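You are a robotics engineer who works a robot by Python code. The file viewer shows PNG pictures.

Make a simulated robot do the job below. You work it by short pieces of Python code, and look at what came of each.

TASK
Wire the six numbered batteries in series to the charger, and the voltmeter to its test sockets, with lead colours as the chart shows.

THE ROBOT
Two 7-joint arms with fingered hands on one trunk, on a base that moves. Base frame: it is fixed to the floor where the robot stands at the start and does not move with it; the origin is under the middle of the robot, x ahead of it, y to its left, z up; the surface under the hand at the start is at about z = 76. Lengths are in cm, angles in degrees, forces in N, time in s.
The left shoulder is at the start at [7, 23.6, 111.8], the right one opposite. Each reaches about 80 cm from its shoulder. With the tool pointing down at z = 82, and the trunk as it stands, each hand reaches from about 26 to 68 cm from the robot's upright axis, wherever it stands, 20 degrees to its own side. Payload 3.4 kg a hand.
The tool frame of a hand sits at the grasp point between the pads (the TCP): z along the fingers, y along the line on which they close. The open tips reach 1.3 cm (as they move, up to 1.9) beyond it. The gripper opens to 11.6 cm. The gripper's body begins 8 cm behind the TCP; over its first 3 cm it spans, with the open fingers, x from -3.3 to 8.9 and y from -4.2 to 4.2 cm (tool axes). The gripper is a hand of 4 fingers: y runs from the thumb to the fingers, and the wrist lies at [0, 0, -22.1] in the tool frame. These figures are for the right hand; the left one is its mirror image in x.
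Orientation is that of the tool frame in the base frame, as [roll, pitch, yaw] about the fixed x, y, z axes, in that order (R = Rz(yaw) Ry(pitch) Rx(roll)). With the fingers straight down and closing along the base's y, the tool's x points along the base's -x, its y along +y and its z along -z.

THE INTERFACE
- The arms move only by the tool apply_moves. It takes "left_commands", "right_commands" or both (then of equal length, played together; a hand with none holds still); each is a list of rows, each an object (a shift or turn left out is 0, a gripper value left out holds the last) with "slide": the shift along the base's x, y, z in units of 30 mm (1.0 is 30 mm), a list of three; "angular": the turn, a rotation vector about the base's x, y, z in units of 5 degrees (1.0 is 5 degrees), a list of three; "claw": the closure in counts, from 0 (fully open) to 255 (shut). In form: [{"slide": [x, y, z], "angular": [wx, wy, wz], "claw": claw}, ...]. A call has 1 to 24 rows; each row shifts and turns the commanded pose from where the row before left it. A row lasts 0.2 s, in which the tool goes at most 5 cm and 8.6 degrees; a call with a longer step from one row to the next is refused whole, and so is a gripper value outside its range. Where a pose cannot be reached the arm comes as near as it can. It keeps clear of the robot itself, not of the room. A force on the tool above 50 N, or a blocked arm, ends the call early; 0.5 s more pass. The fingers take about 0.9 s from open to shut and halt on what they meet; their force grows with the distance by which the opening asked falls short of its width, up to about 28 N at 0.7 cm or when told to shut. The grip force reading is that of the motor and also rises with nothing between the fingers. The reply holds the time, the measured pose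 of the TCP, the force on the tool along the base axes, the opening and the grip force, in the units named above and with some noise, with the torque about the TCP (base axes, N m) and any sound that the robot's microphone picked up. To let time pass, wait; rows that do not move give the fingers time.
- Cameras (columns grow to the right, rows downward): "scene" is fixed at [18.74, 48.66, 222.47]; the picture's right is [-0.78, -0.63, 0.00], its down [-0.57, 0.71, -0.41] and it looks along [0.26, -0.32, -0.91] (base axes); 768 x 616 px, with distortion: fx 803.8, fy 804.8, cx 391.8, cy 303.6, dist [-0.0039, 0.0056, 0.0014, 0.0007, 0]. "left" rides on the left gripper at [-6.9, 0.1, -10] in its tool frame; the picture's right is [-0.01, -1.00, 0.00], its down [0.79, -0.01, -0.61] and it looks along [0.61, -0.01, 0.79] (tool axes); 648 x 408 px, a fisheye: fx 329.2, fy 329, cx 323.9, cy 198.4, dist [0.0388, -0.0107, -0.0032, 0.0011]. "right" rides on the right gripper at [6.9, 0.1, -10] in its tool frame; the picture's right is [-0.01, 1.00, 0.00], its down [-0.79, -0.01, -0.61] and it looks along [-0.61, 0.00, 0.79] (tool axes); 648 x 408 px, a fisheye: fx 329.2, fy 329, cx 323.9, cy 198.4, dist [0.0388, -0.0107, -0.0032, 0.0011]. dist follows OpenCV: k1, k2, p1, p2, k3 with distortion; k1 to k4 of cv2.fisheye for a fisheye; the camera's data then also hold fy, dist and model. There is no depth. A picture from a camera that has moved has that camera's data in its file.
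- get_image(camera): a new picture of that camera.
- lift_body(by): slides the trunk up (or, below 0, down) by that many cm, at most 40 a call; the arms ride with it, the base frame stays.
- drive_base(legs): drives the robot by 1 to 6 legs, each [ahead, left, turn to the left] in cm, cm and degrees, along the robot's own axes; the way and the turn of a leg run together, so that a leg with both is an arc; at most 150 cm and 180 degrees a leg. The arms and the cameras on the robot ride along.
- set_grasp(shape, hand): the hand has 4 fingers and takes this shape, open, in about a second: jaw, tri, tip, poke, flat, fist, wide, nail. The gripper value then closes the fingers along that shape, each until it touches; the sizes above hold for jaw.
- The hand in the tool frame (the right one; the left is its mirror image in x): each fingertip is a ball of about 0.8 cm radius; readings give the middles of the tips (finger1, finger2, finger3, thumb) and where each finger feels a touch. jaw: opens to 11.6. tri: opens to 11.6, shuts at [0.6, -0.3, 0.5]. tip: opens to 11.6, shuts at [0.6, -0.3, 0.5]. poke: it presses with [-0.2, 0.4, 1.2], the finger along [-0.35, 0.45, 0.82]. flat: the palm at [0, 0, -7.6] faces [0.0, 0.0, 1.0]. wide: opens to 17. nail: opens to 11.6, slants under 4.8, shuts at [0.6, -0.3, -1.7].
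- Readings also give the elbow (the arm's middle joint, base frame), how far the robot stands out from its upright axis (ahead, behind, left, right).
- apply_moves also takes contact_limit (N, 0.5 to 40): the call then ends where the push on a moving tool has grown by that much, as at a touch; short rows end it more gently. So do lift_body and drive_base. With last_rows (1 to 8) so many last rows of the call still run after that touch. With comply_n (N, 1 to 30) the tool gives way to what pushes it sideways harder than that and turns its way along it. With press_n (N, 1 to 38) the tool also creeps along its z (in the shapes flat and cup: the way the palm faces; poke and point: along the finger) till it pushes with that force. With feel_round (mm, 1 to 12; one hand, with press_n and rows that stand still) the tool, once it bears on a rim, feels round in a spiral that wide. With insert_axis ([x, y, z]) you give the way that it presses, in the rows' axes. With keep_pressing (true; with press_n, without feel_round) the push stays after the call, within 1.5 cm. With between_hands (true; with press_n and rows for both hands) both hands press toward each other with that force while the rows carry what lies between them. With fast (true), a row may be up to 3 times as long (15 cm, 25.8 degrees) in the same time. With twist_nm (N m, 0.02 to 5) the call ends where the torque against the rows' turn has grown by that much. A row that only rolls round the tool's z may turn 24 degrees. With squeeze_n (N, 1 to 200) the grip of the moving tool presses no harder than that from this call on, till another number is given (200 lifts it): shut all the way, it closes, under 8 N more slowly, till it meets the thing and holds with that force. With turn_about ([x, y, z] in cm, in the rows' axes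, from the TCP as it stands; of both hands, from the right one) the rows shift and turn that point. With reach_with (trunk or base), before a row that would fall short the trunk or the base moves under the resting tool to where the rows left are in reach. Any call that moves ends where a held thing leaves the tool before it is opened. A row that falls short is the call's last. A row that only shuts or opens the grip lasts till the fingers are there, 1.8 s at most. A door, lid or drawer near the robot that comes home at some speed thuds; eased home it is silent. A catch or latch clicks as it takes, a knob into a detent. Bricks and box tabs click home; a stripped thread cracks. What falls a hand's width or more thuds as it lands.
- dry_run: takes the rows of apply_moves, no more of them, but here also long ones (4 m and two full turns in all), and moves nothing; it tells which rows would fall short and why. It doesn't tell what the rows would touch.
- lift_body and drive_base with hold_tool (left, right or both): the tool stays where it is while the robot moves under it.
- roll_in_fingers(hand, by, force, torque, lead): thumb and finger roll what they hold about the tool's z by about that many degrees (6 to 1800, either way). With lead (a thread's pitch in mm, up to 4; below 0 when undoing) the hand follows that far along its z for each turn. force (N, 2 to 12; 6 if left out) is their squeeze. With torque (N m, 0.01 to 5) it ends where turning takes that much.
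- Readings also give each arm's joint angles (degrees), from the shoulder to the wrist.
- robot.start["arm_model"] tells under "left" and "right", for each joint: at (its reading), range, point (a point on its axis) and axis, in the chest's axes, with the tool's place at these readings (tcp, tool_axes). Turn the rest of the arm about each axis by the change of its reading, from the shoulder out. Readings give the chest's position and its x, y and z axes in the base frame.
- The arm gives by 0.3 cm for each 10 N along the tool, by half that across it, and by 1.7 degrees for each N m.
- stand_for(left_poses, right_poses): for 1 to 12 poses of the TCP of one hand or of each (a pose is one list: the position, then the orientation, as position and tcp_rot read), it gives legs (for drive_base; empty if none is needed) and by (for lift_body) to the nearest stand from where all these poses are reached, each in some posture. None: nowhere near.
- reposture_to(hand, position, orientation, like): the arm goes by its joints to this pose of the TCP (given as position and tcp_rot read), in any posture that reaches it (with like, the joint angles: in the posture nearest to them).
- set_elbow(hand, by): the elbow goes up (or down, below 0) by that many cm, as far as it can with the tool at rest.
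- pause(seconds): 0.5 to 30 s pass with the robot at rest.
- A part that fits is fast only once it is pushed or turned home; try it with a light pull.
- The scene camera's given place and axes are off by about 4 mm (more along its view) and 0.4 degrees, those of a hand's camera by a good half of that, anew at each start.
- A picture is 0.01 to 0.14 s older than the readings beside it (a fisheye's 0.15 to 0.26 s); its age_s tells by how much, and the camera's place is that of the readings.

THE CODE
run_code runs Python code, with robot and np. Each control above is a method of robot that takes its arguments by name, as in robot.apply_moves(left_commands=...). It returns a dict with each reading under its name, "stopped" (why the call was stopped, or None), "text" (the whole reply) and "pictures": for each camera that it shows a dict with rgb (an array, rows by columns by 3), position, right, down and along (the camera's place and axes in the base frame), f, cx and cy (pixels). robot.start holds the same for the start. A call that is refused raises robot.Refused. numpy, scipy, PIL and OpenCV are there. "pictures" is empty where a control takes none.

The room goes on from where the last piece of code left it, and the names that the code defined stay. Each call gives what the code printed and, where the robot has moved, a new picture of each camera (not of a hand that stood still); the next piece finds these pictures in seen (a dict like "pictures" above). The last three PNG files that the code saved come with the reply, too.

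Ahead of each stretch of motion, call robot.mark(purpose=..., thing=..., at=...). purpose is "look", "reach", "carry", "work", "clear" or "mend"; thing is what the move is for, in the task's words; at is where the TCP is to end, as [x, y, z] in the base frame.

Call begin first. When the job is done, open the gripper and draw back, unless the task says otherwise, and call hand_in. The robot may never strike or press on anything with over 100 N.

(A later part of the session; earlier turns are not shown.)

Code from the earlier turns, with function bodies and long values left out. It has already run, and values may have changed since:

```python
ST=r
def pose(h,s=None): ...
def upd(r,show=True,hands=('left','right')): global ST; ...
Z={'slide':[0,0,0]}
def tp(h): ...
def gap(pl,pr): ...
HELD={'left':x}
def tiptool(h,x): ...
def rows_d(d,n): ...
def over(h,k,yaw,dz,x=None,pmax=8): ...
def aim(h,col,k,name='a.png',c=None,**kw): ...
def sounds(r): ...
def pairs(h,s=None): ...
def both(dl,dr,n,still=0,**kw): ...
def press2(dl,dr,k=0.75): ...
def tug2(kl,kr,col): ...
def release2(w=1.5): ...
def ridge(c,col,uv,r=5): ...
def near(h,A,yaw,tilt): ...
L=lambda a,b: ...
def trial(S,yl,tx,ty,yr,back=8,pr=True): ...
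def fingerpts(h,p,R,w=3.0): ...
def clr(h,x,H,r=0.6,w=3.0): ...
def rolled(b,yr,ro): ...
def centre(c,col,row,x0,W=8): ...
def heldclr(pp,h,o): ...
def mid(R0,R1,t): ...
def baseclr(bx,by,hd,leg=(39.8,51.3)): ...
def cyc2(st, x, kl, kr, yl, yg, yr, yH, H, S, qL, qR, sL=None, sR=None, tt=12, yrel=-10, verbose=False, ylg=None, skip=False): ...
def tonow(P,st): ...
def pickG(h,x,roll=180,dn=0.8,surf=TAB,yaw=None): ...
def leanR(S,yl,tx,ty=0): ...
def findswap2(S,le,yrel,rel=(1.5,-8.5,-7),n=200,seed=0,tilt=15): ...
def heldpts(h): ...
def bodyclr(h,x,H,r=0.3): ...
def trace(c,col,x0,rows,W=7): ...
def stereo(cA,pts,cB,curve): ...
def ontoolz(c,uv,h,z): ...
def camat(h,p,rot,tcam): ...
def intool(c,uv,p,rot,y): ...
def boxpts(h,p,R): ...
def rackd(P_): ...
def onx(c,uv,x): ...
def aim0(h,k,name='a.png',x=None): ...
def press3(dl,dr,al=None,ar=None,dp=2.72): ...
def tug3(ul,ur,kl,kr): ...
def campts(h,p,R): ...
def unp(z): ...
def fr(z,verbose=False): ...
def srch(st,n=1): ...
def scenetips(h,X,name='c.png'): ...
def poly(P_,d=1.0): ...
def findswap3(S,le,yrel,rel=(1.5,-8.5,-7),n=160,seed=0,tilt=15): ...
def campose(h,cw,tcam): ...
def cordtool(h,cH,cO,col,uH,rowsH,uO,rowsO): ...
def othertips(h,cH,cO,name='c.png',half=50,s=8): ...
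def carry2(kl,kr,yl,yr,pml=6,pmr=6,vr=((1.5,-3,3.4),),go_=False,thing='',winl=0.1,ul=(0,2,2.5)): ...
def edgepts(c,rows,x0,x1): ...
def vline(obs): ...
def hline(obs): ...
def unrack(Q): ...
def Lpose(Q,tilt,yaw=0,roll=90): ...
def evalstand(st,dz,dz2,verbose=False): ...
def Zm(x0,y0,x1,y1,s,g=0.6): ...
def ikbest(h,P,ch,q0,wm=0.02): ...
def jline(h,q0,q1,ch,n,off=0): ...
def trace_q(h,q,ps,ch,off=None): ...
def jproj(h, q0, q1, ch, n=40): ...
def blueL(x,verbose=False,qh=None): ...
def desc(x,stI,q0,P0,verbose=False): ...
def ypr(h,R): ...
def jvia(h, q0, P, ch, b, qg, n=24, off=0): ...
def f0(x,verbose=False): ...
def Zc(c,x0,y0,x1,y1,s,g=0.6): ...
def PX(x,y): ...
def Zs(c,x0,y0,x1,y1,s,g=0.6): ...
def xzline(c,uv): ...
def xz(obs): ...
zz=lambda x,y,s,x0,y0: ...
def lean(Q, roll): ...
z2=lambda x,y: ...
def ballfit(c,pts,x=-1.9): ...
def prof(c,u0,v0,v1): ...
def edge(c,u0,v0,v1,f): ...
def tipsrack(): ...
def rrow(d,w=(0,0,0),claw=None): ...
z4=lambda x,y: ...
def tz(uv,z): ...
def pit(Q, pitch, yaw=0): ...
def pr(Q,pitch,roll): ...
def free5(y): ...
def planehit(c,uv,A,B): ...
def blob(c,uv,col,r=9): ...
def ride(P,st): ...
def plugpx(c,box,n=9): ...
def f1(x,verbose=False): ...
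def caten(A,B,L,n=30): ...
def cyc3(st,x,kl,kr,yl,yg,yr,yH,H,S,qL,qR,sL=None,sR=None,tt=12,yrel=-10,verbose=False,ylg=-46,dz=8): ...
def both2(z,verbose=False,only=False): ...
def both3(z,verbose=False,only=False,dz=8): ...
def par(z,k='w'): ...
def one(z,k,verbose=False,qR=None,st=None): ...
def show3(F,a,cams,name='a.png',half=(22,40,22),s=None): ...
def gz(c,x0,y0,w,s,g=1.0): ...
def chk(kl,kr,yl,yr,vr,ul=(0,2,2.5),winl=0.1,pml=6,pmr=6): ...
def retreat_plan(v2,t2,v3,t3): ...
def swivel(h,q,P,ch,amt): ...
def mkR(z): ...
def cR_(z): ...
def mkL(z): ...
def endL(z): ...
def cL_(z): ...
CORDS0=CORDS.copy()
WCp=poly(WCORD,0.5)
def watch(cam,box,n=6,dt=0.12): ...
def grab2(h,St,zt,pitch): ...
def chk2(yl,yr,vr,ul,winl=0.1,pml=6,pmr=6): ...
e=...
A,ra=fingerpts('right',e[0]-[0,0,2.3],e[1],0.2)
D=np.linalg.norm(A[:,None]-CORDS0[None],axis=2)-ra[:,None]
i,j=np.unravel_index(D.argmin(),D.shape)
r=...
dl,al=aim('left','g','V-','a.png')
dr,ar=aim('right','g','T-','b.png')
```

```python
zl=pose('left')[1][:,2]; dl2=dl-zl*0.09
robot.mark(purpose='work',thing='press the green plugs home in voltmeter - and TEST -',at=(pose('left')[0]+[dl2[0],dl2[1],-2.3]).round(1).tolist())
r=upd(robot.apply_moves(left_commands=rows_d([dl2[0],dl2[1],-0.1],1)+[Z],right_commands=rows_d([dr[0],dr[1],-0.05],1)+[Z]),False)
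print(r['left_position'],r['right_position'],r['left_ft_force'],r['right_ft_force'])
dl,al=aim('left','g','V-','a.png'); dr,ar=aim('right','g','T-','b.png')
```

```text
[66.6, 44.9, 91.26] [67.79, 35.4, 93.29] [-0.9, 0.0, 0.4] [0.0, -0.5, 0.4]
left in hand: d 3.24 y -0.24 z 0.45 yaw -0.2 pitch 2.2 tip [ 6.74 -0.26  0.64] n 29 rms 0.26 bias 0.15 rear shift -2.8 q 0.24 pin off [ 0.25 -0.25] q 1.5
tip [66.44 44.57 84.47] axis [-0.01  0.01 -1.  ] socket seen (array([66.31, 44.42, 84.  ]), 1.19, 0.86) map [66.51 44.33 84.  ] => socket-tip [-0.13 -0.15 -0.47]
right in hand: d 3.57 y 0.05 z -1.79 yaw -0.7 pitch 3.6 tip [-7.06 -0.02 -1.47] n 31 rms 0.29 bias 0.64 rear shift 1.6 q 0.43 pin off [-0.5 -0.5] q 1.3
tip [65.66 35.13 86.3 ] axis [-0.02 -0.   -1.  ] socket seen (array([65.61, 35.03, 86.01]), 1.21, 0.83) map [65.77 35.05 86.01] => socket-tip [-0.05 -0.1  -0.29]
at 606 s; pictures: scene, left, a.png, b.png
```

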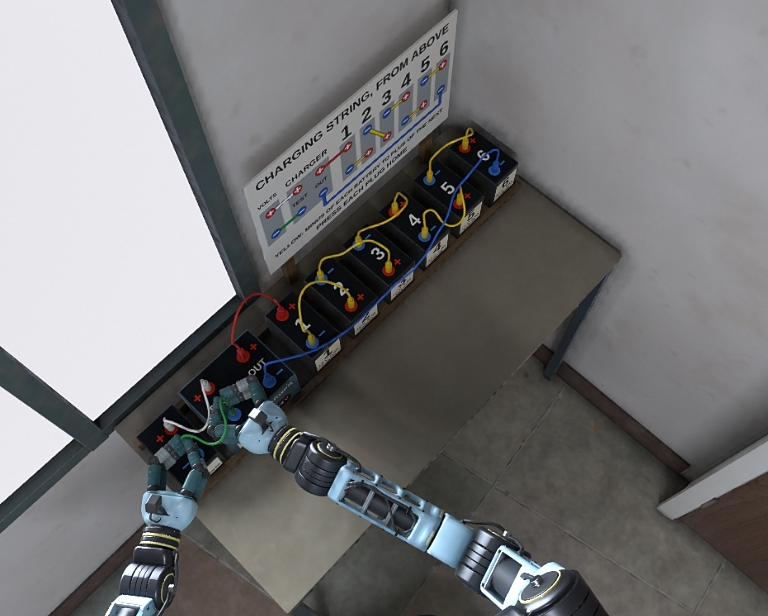

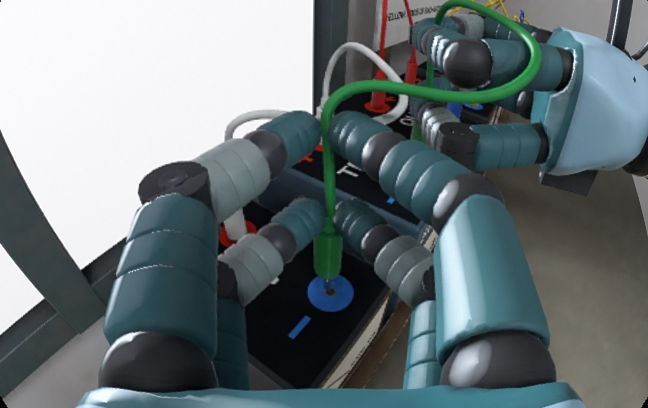

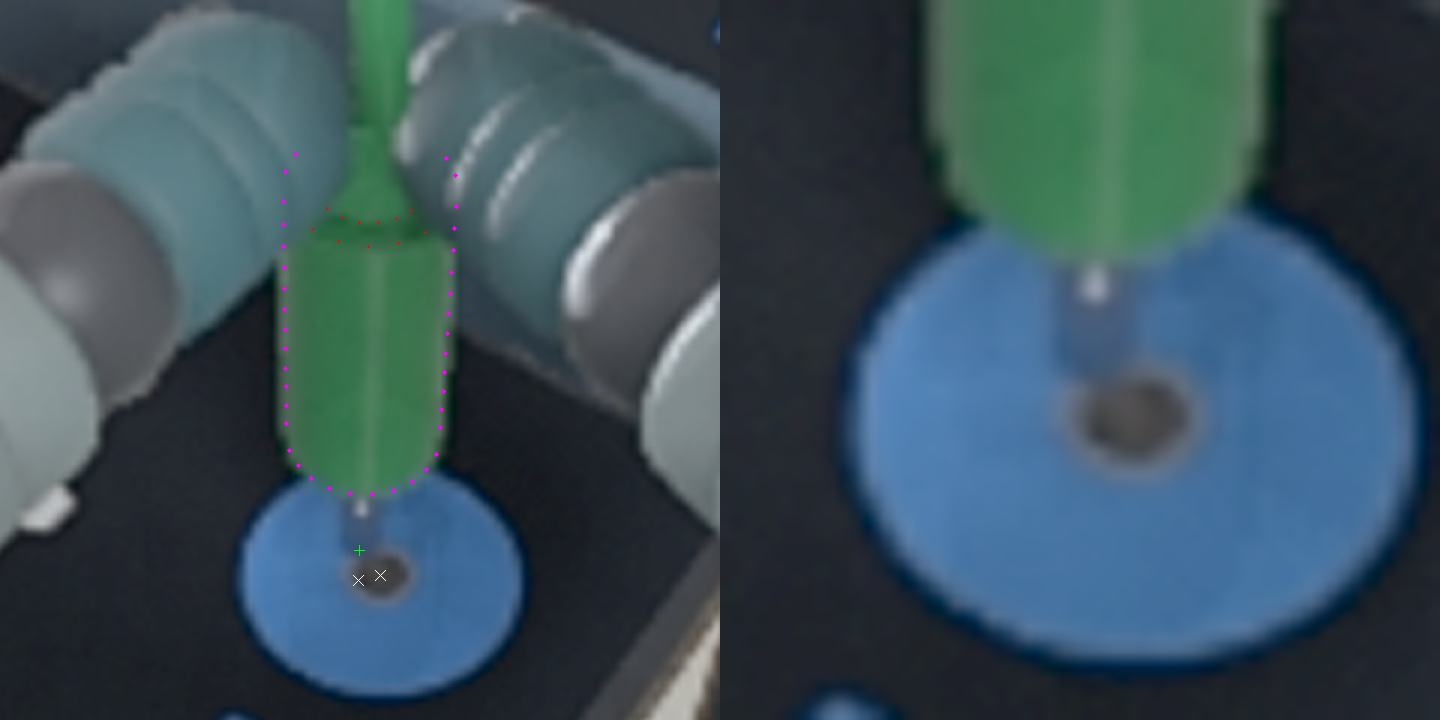

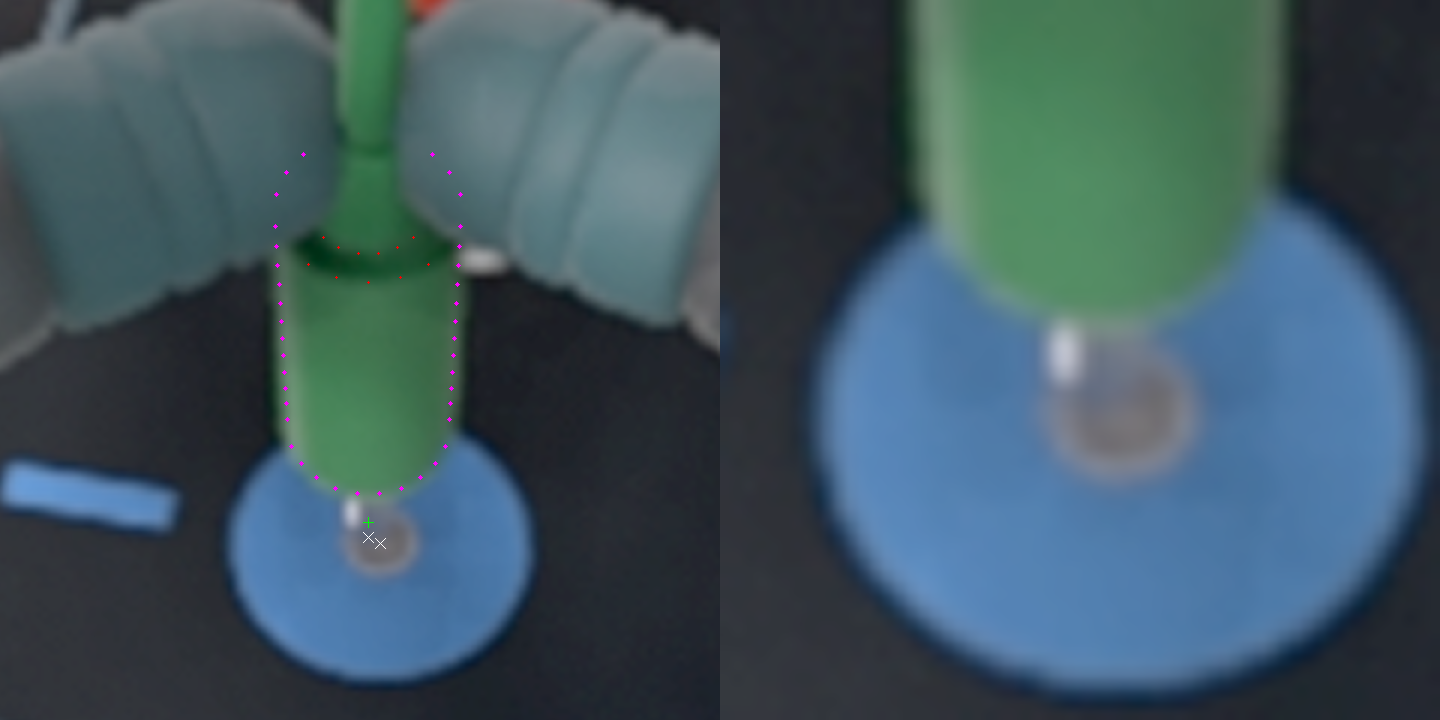

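```python
r=press3(np.array([-0.17,0.0,-0.42]),np.array([-0.07,-0.05,-0.29]),al,ar,dp=2.8); print(r['left_gripper_force'],r['left_touch'],r['left_fingertips'])
```

```text
press: z 90.68 92.68 F [0.4, -0.8, 8.8] [1.2, -0.3, 8.9] [-0.05, 0.01, 0.0] [0.01, 0.17, 0.04] [] stopped in row 10 (left hand): the force on the tool changed by as much as was asked; the commanded pose now lies on the row's line, as far along as the tool got (1.78, 1.76) (1.7, 1.59)
15.0 [None, [1.97, 0.21, 0.51], [2.05, -0.63, 0.42], None] [[-1.89, 0.93, 0.57], [1.93, 0.76, 0.51], [1.91, -1.02, 0.47], [-1.82, -0.83, 0.57]]
at 608 s; pictures: scene, right, left
```

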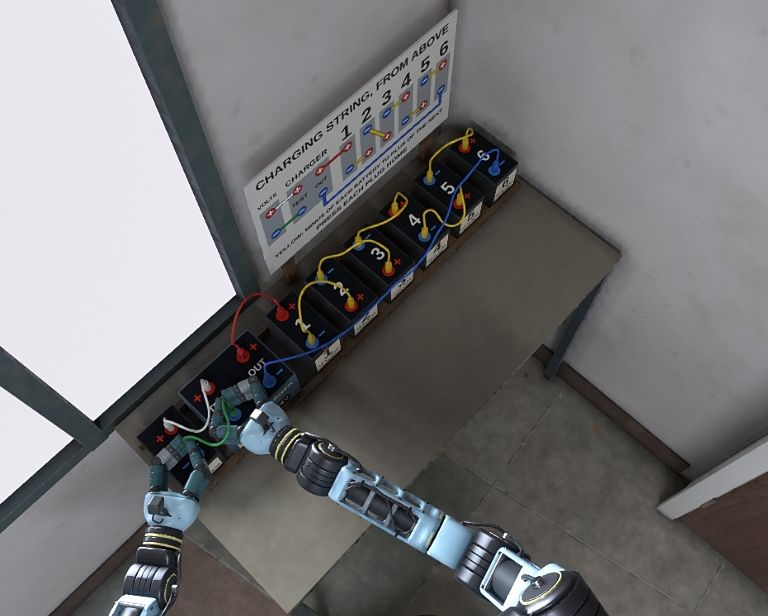

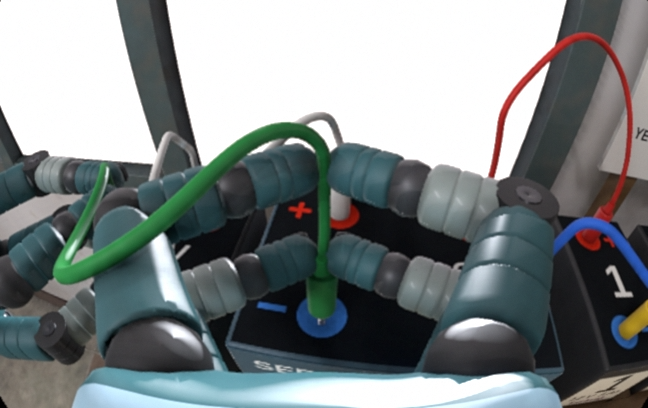

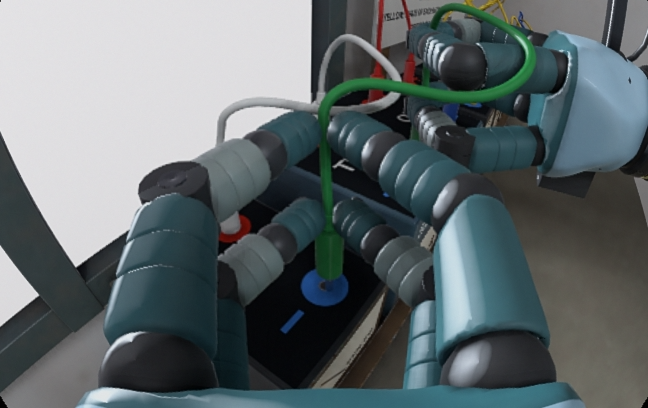

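```python
print(ST['left_position'],ST['right_position'])
dl,al=aim('left','g','V-','a.png'); dr,ar=aim('right','g','T-','b.png')
```

```text
[66.34, 44.8, 90.68] [67.7, 35.14, 92.68]
left in hand: d 3.18 y -0.27 z 0.47 yaw -2.0 pitch -1.3 tip [ 6.68 -0.43  0.36] n 27 rms 0.26 bias 0.26 rear shift -4.6 q 0.19 pin off [0. 0.] q 1.5
tip [65.76 44.61 84.15] axis [-0.07  0.03 -1.  ] socket seen (array([66.14, 44.43, 84.  ]), 1.21, 0.83) map [66.51 44.33 84.  ] => socket-tip [ 0.39 -0.18 -0.15]
right in hand: d 3.49 y 0.06 z -1.77 yaw -1.2 pitch 1.3 tip [-6.98 -0.05 -1.65] n 29 rms 0.17 bias 0.66 rear shift -2.2 q 0.39 pin off [-1.25 -0.75] q 1.5
tip [65.19 34.97 85.63] axis [-0.06  0.   -1.  ] socket seen (array([65.43, 34.98, 86.01]), 1.21, 0.81) map [65.77 35.05 86.01] => socket-tip [0.23 0.01 0.38]
at 608 s; pictures: a.png, b.png
```

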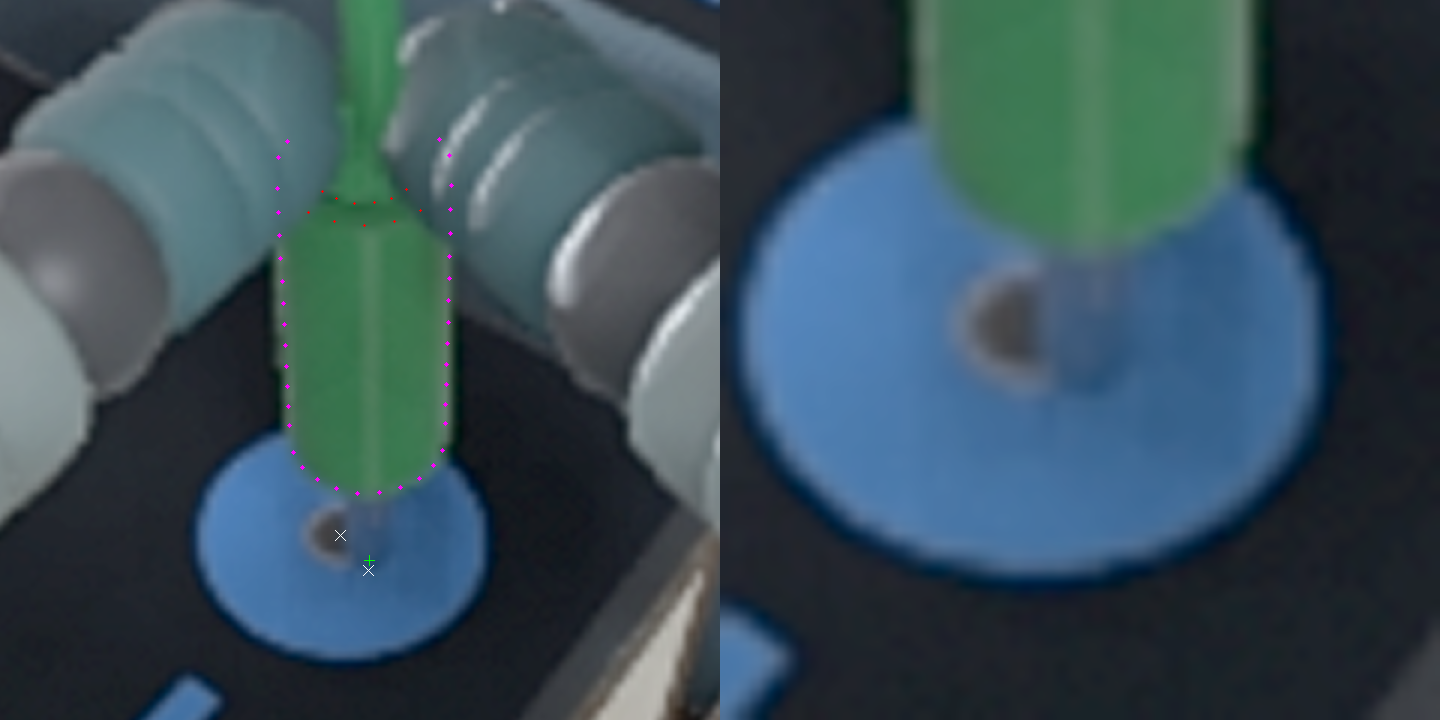

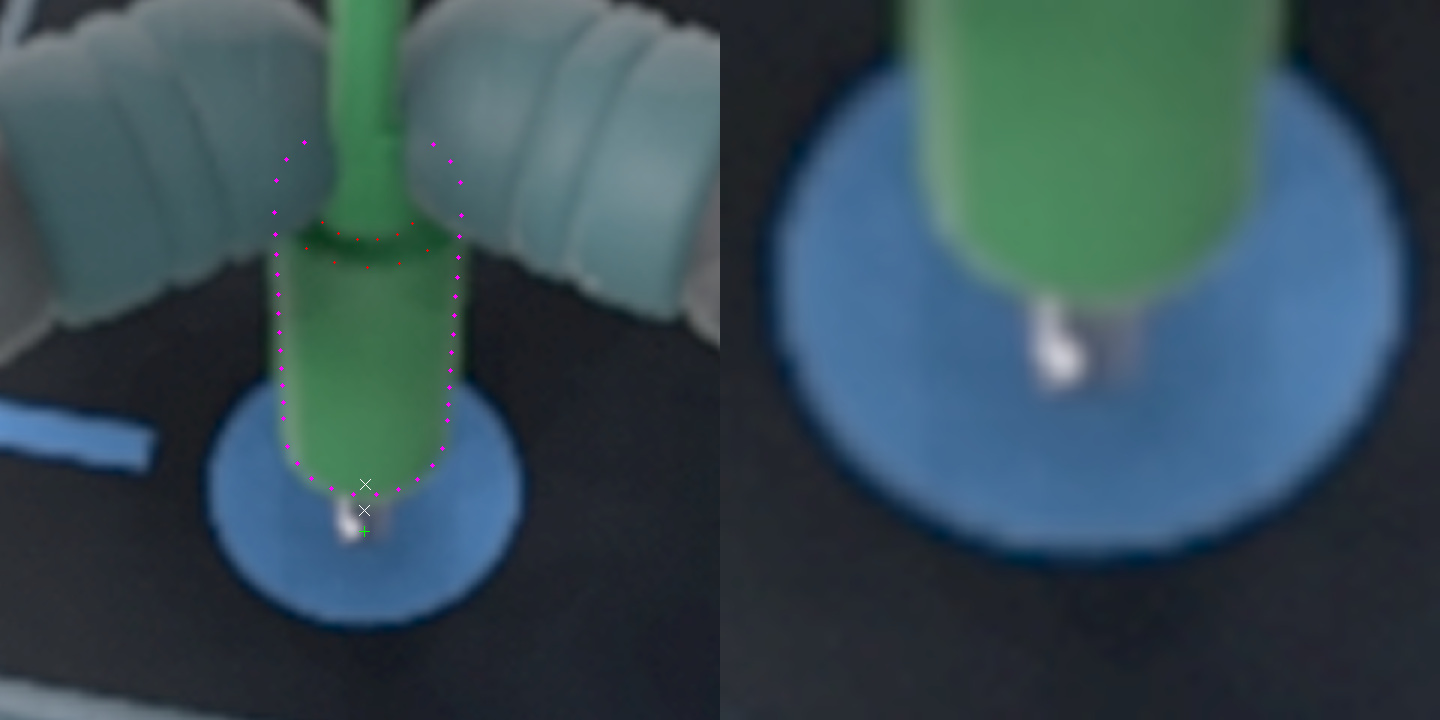

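```python
robot.mark(purpose='mend',thing='green plugs at voltmeter - and TEST -',at=(pose('left')[0]+[0.25,-0.1,0.6]).round(1).tolist())
r=upd(robot.apply_moves(left_commands=rows_d([0,0,1.05],2)+rows_d([0.2,-0.1,0],1)+[Z]*2,right_commands=rows_d([0,0,1.05],2)+rows_d([0.25,0.0,0],1)+[Z]*2),False)
print(r['left_position'],r['right_position'],r['left_mean force'],r['right_mean force'],r['left_gripper_force'],pairs('left'),pairs('right'))
dl,al=aim('left','g','V-','a.png'); dr,ar=aim('right','g','T-','b.png')
```

```text
[66.37, 44.67, 91.21] [67.77, 34.99, 93.38] [-0.02, 0.06, -0.08] [0.29, -0.67, -0.21] 6.9 (1.85, 1.76) (1.7, 1.59)
left in hand: d 3.30 y -0.25 z 0.53 yaw 0.1 pitch 1.4 tip [ 6.8  -0.25  0.65] n 29 rms 0.27 bias 0.20 rear shift -1.8 q 0.20 pin off [-4.  4.] q 1.8
tip [66.32 44.38 84.41] axis [-0.02  0.02 -1.  ] socket seen (array([66.56, 44.4 , 84.  ]), 1.19, 0.89) map [66.51 44.33 84.  ] => socket-tip [ 0.23  0.01 -0.41]
right in hand: d 3.52 y 0.04 z -1.83 yaw -0.1 pitch 3.7 tip [-7.01  0.03 -1.5 ] n 31 rms 0.34 bias 0.62 rear shift 1.0 q 0.45 pin off [-3.75 -1.25] q 1.4
tip [65.56 34.82 86.35] axis [-0.02 -0.01 -1.  ] socket seen (array([65.66, 35.04, 86.01]), 1.2, 0.81) map [65.77 35.05 86.01] => socket-tip [ 0.1   0.22 -0.34]
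at 610 s; pictures: scene, right, left, a.png, b.png
```

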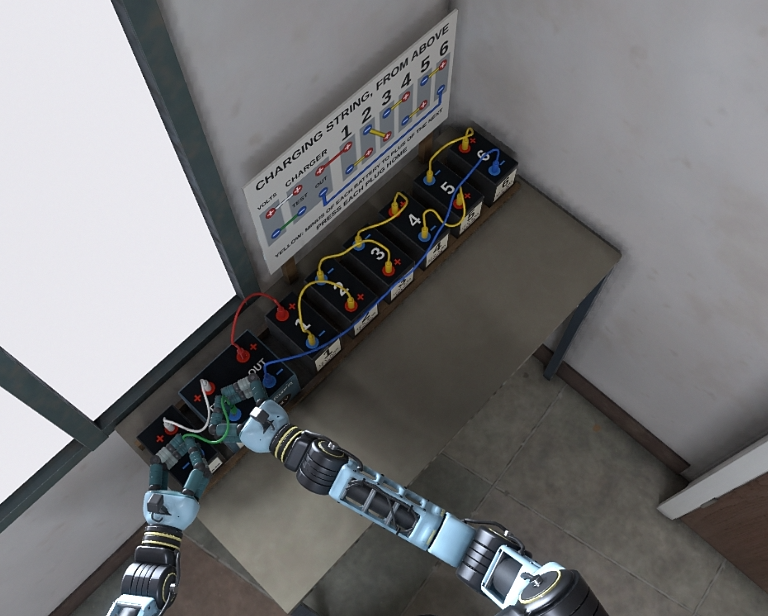

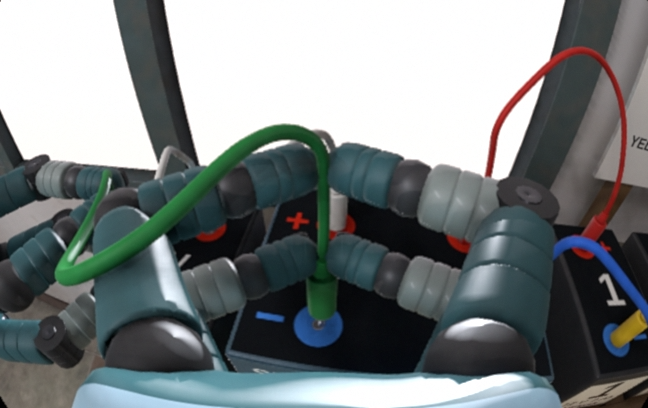

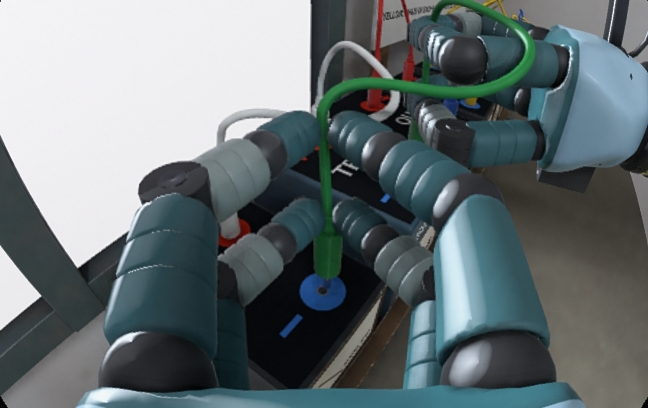

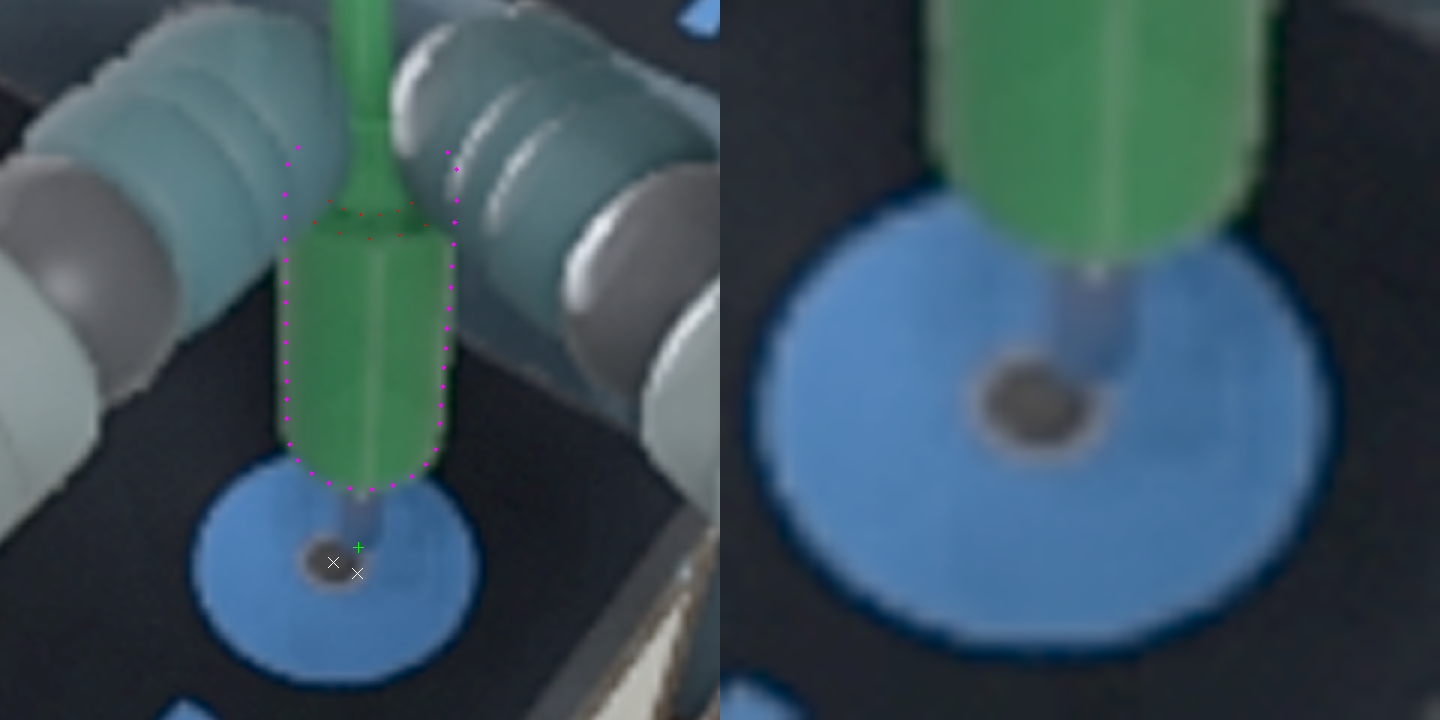

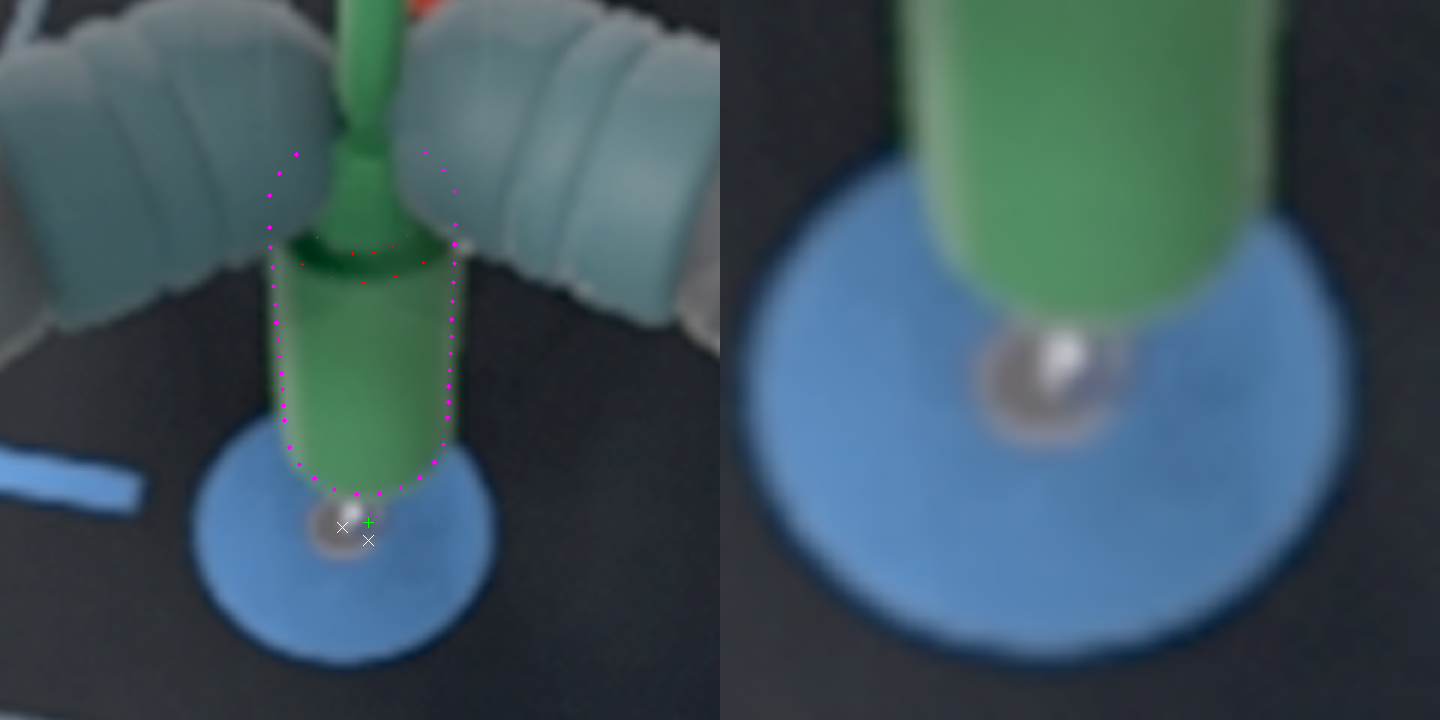

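```python
r=upd(robot.apply_moves(left_commands=rows_d([0.24,0.02,-0.25],2)+[Z]*2,right_commands=rows_d([0.28,0.22,-0.35],2)+[Z]*2),False)
print(r['left_position'],r['right_position'],r['left_mean force'],r['right_mean force'])
dl,al=aim0('left','V-','a.png'); dr,ar=aim0('right','T-','b.png')
```

```text
[66.69, 44.75, 90.99] [67.93, 35.34, 93.21] [-0.05, -0.07, -0.38] [0.18, -0.42, -0.08]
tip [66.39 44.43 84.31] axis [-0.02  0.02 -1.  ] socket seen (array([66.39, 44.33, 84.  ]), 1.21, 0.86) map [66.51 44.33 84.  ] => socket-tip [-0.   -0.11 -0.31]
tip [65.88 35.02 86.28] axis [-0.02 -0.01 -1.  ] socket seen (array([65.66, 34.99, 86.01]), 1.22, 0.81) map [65.77 35.05 86.01] => socket-tip [-0.22 -0.03 -0.26]
at 611 s; pictures: scene, right, a.png, b.png
```

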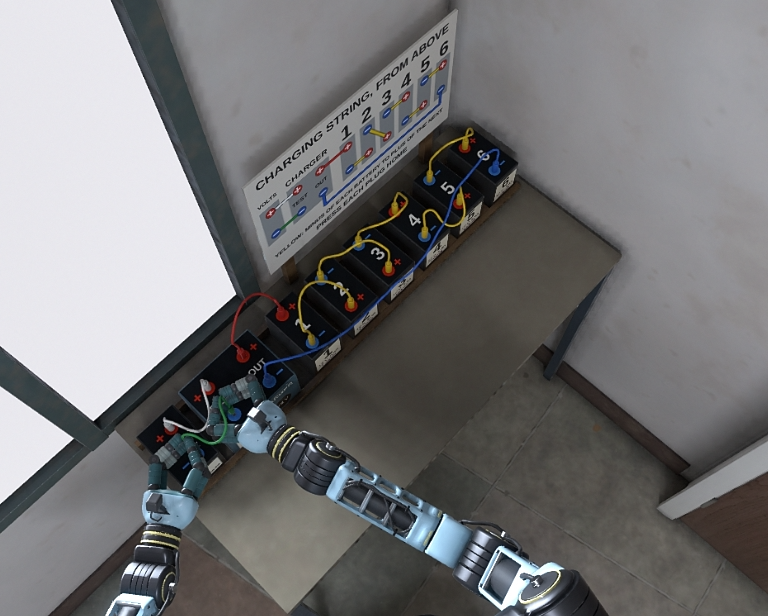

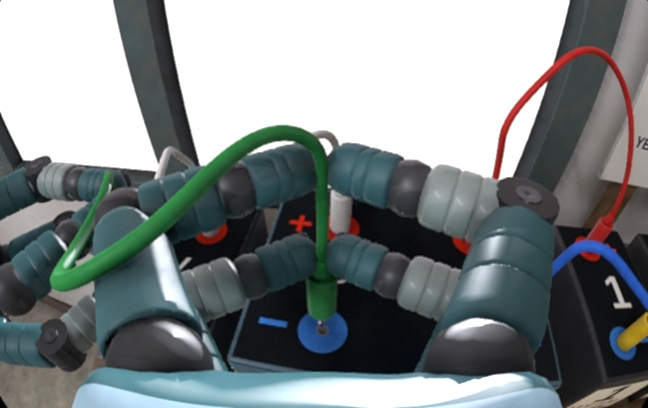

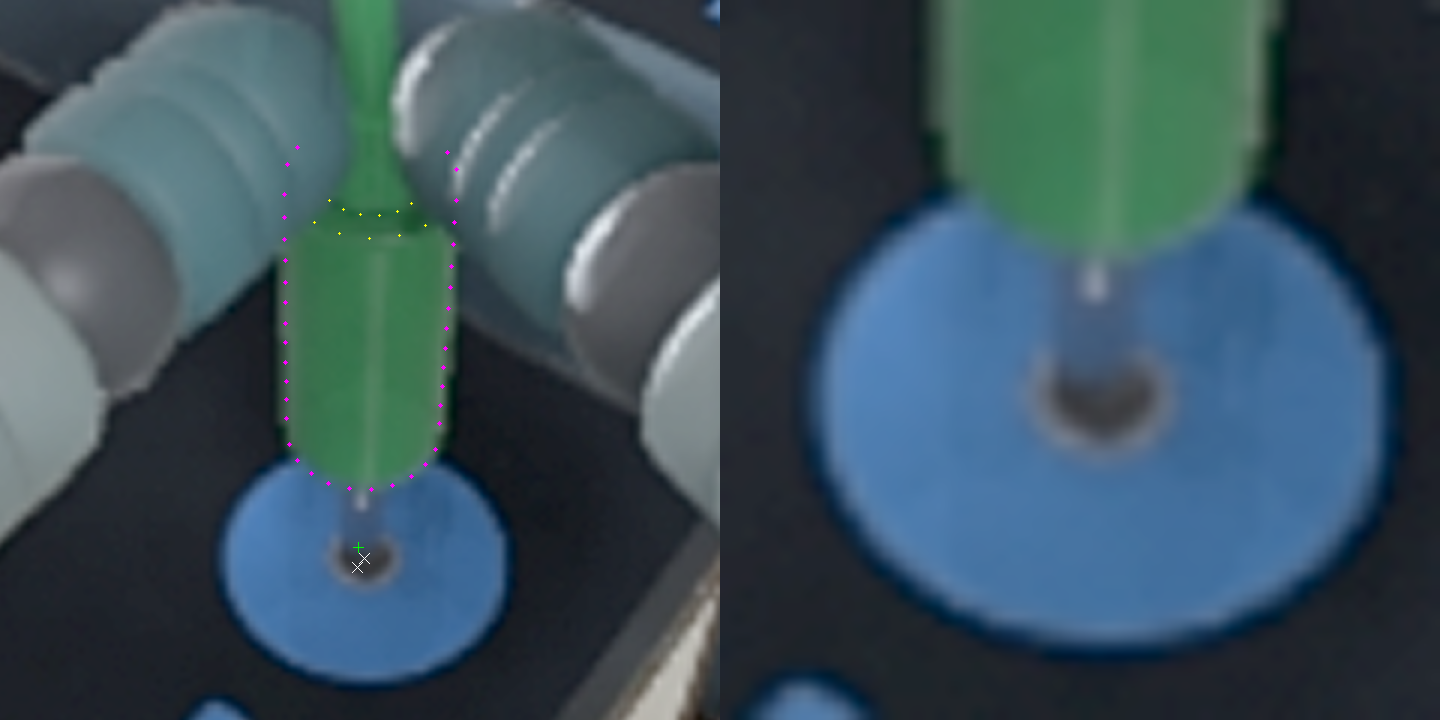

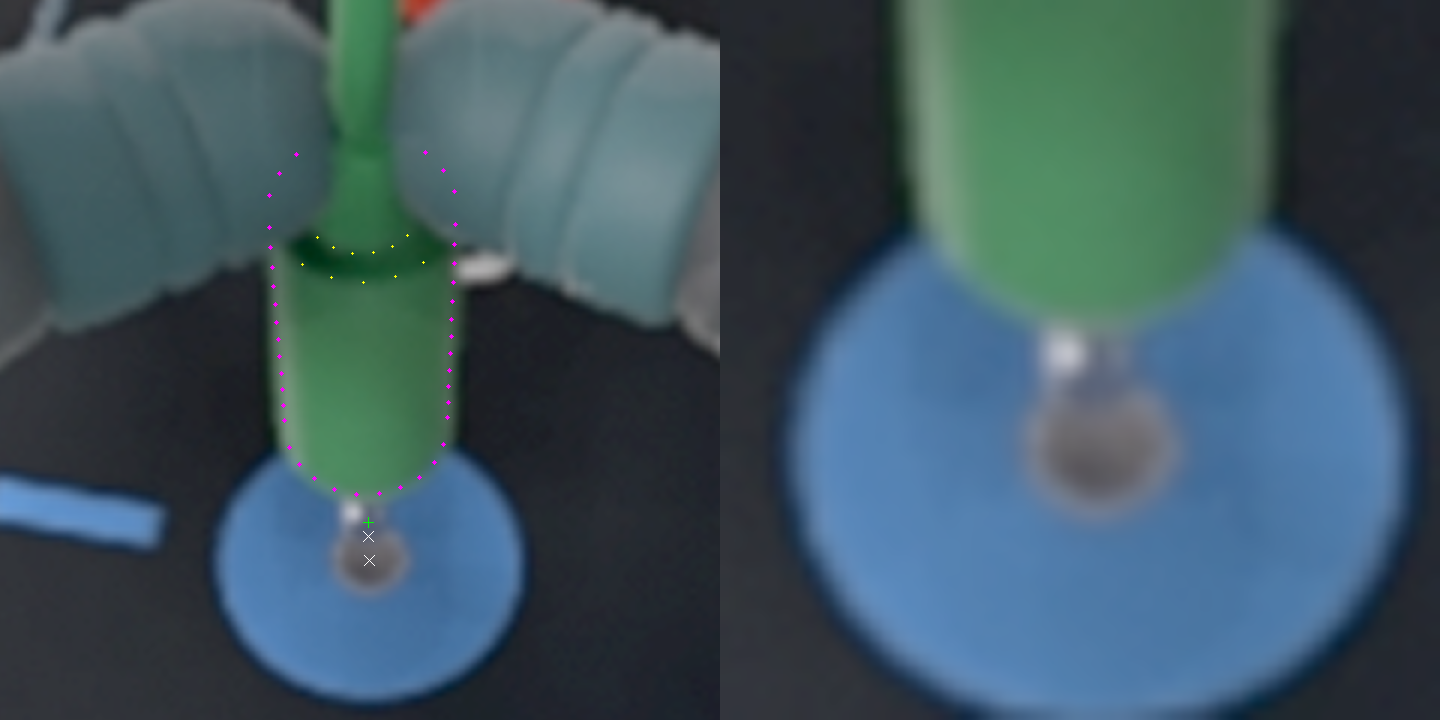

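```python
robot.mark(purpose='work',thing='press the green plugs home in voltmeter - and TEST -',at=(pose('left')[0]+[0,0,-2.1]).round(1).tolist())
r=upd(robot.apply_moves(left_commands=rows_d([0.03,-0.03,-1.0],4),right_commands=rows_d([0,0,-1.1],4),contact_limit=5),False)
print(r['left_position'],r['right_position'],r['left_ft_force'],r['right_ft_force'],r['stopped'],sounds(r))
dl,al=aim0('left','V-','a.png'); dr,ar=aim0('right','T-','b.png')
```

```text
[66.49, 44.9, 90.21] [67.99, 35.28, 92.12] [0.2, 0.4, 3.6] [0.5, -0.5, 3.2] None []
tip [66.38 44.46 83.24] axis [-0.02  0.02 -1.  ] socket seen (array([66.27, 44.47, 84.  ]), 1.18, 0.83) map [66.51 44.33 84.  ] => socket-tip [-0.1   0.01  0.76]
tip [65.87 35.01 85.08] axis [-0.02 -0.01 -1.  ] socket seen (array([65.59, 34.97, 86.01]), 1.19, 0.81) map [65.77 35.05 86.01] => socket-tip [-0.28 -0.04  0.93]
at 612 s; pictures: scene, right, left, a.png, b.png
```

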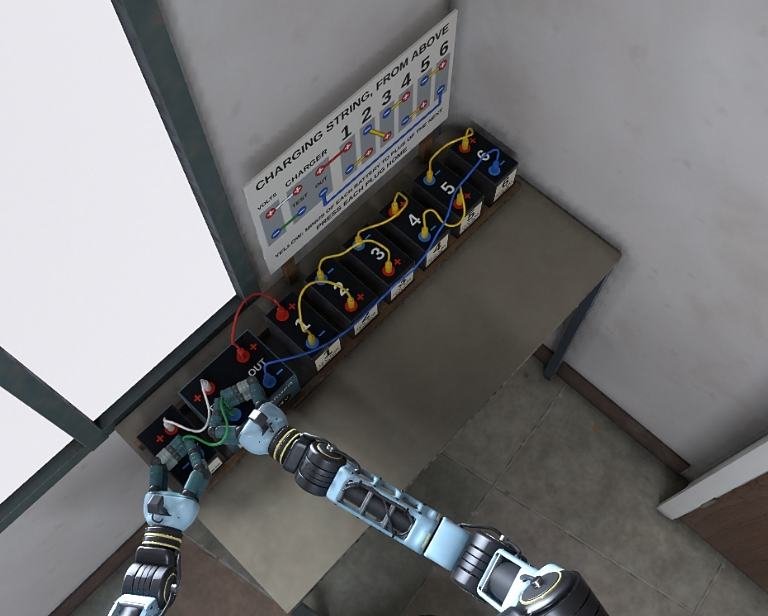

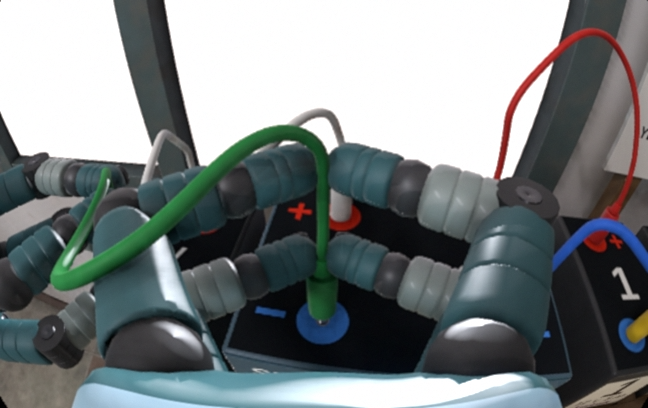

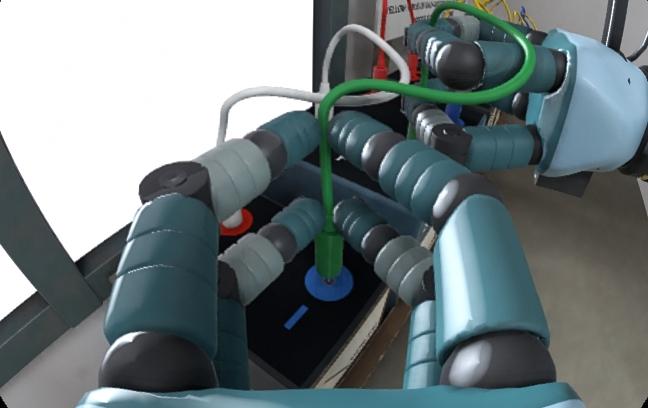

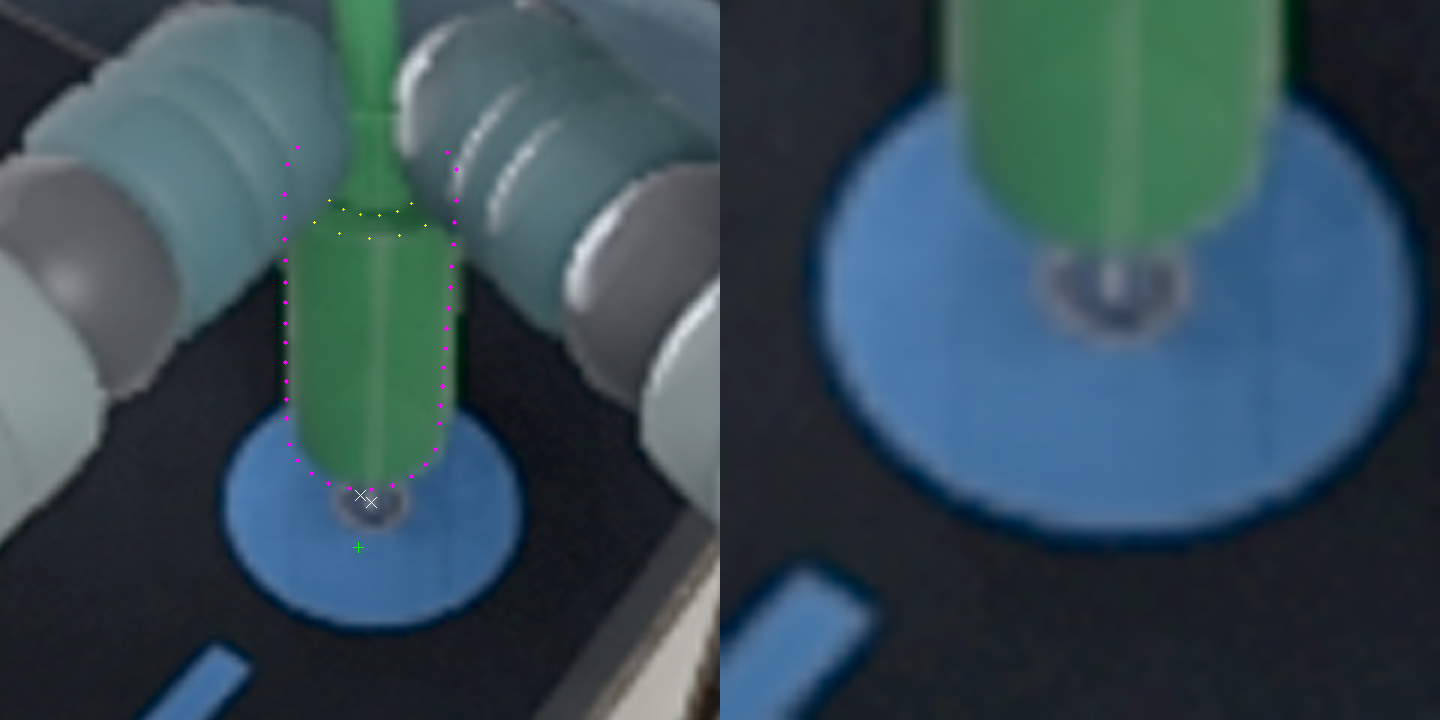

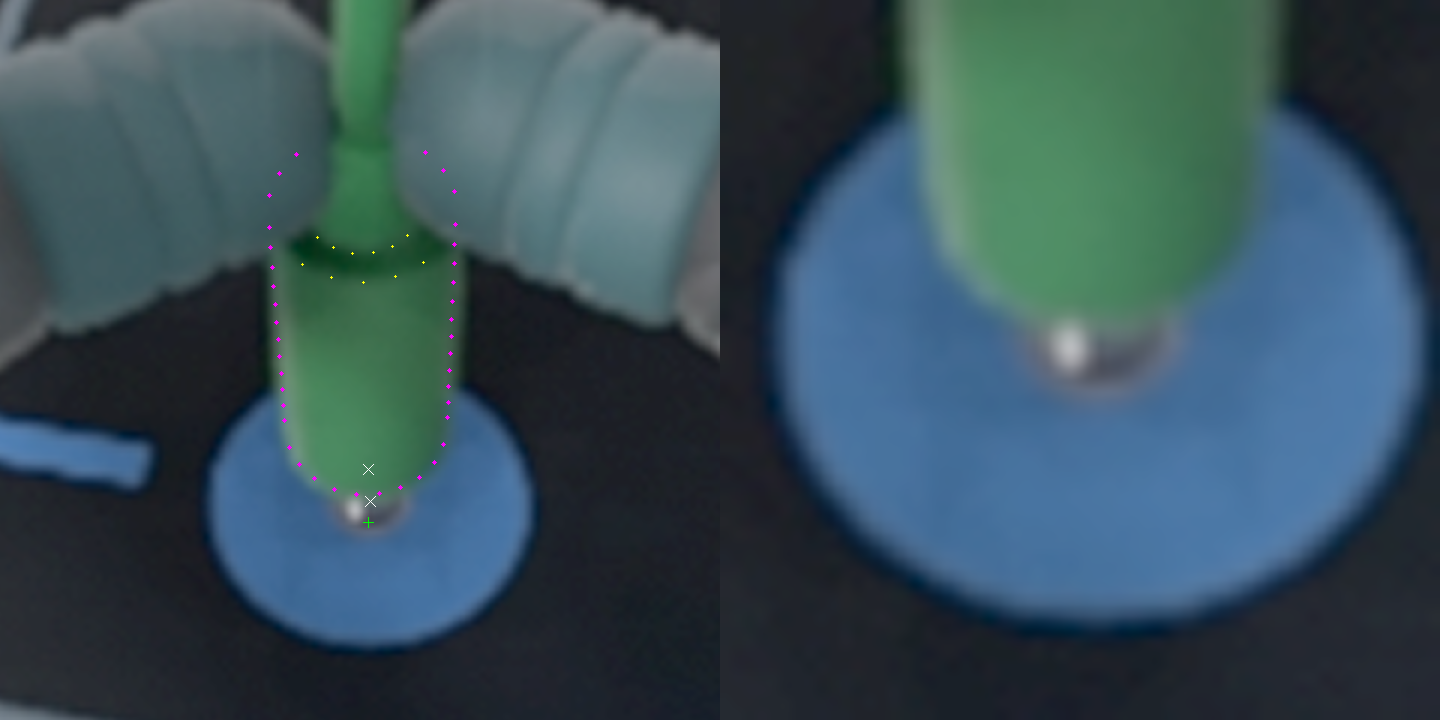

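```python
r=upd(robot.apply_moves(left_commands=rows_d([-0.03,0.02,-2.05],6),right_commands=rows_d([-0.03,0,-2.15],6),contact_limit=20),False)
print(r['left_position'],r['right_position'],r['left_ft_force'],r['right_ft_force'],r['stopped'],sounds(r),pairs('left'),pairs('right'),r['left_gripper_force'])
```

```text
[66.69, 44.75, 89.11] [68.01, 35.34, 91.09] [-3.4, 1.2, 7.8] [-2.3, -0.3, 9.5] stopped in row 6 (right hand): the force on the tool changed by as much as was asked; the commanded pose now lies on the row's line, as far along as the tool got ['heard: snap, snap'] (1.85, 1.76) (1.7, 1.59) 14.8
at 614 s; pictures: scene, right, left
```

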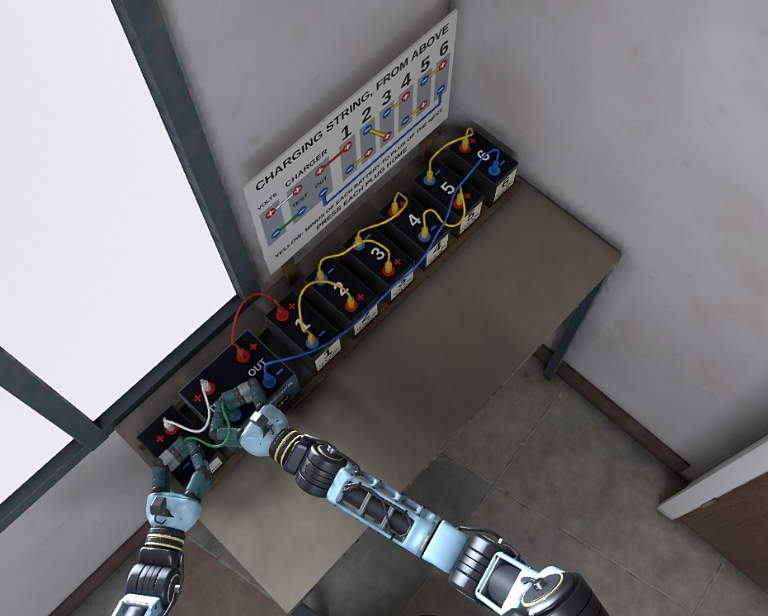

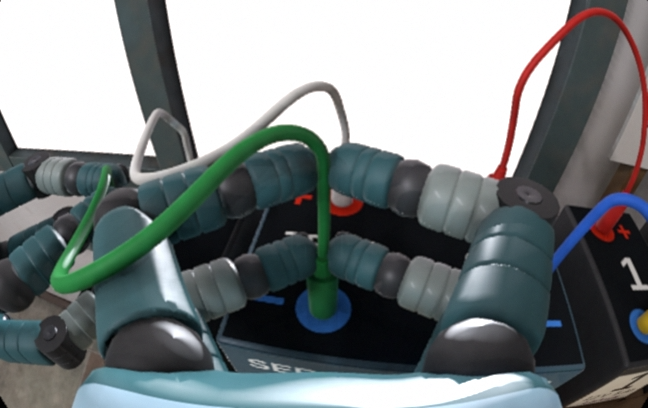

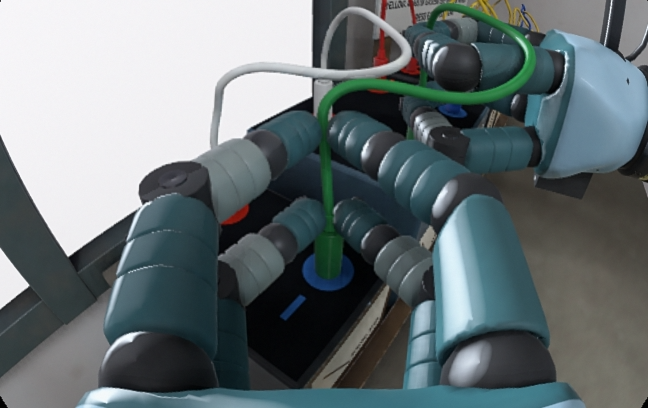

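```python
robot.mark(purpose='work',thing='light pull on the green plugs',at=(pose('left')[0]+[0,0,0.4]).round(1).tolist())
r=tug3(0.056*7.8+0.3,0.056*9.5+0.3,'V-','T-')
print(pairs('left'),pairs('right'))
```

```text
light pull [-2.37, 0.02, -3.67] [-1.83, 0.46, -7.98] [] [66.72, 44.79, 89.43] [68.21, 35.27, 91.2]
(1.85, 1.76) (1.7, 1.59)
at 615 s; pictures: scene, a.png
```

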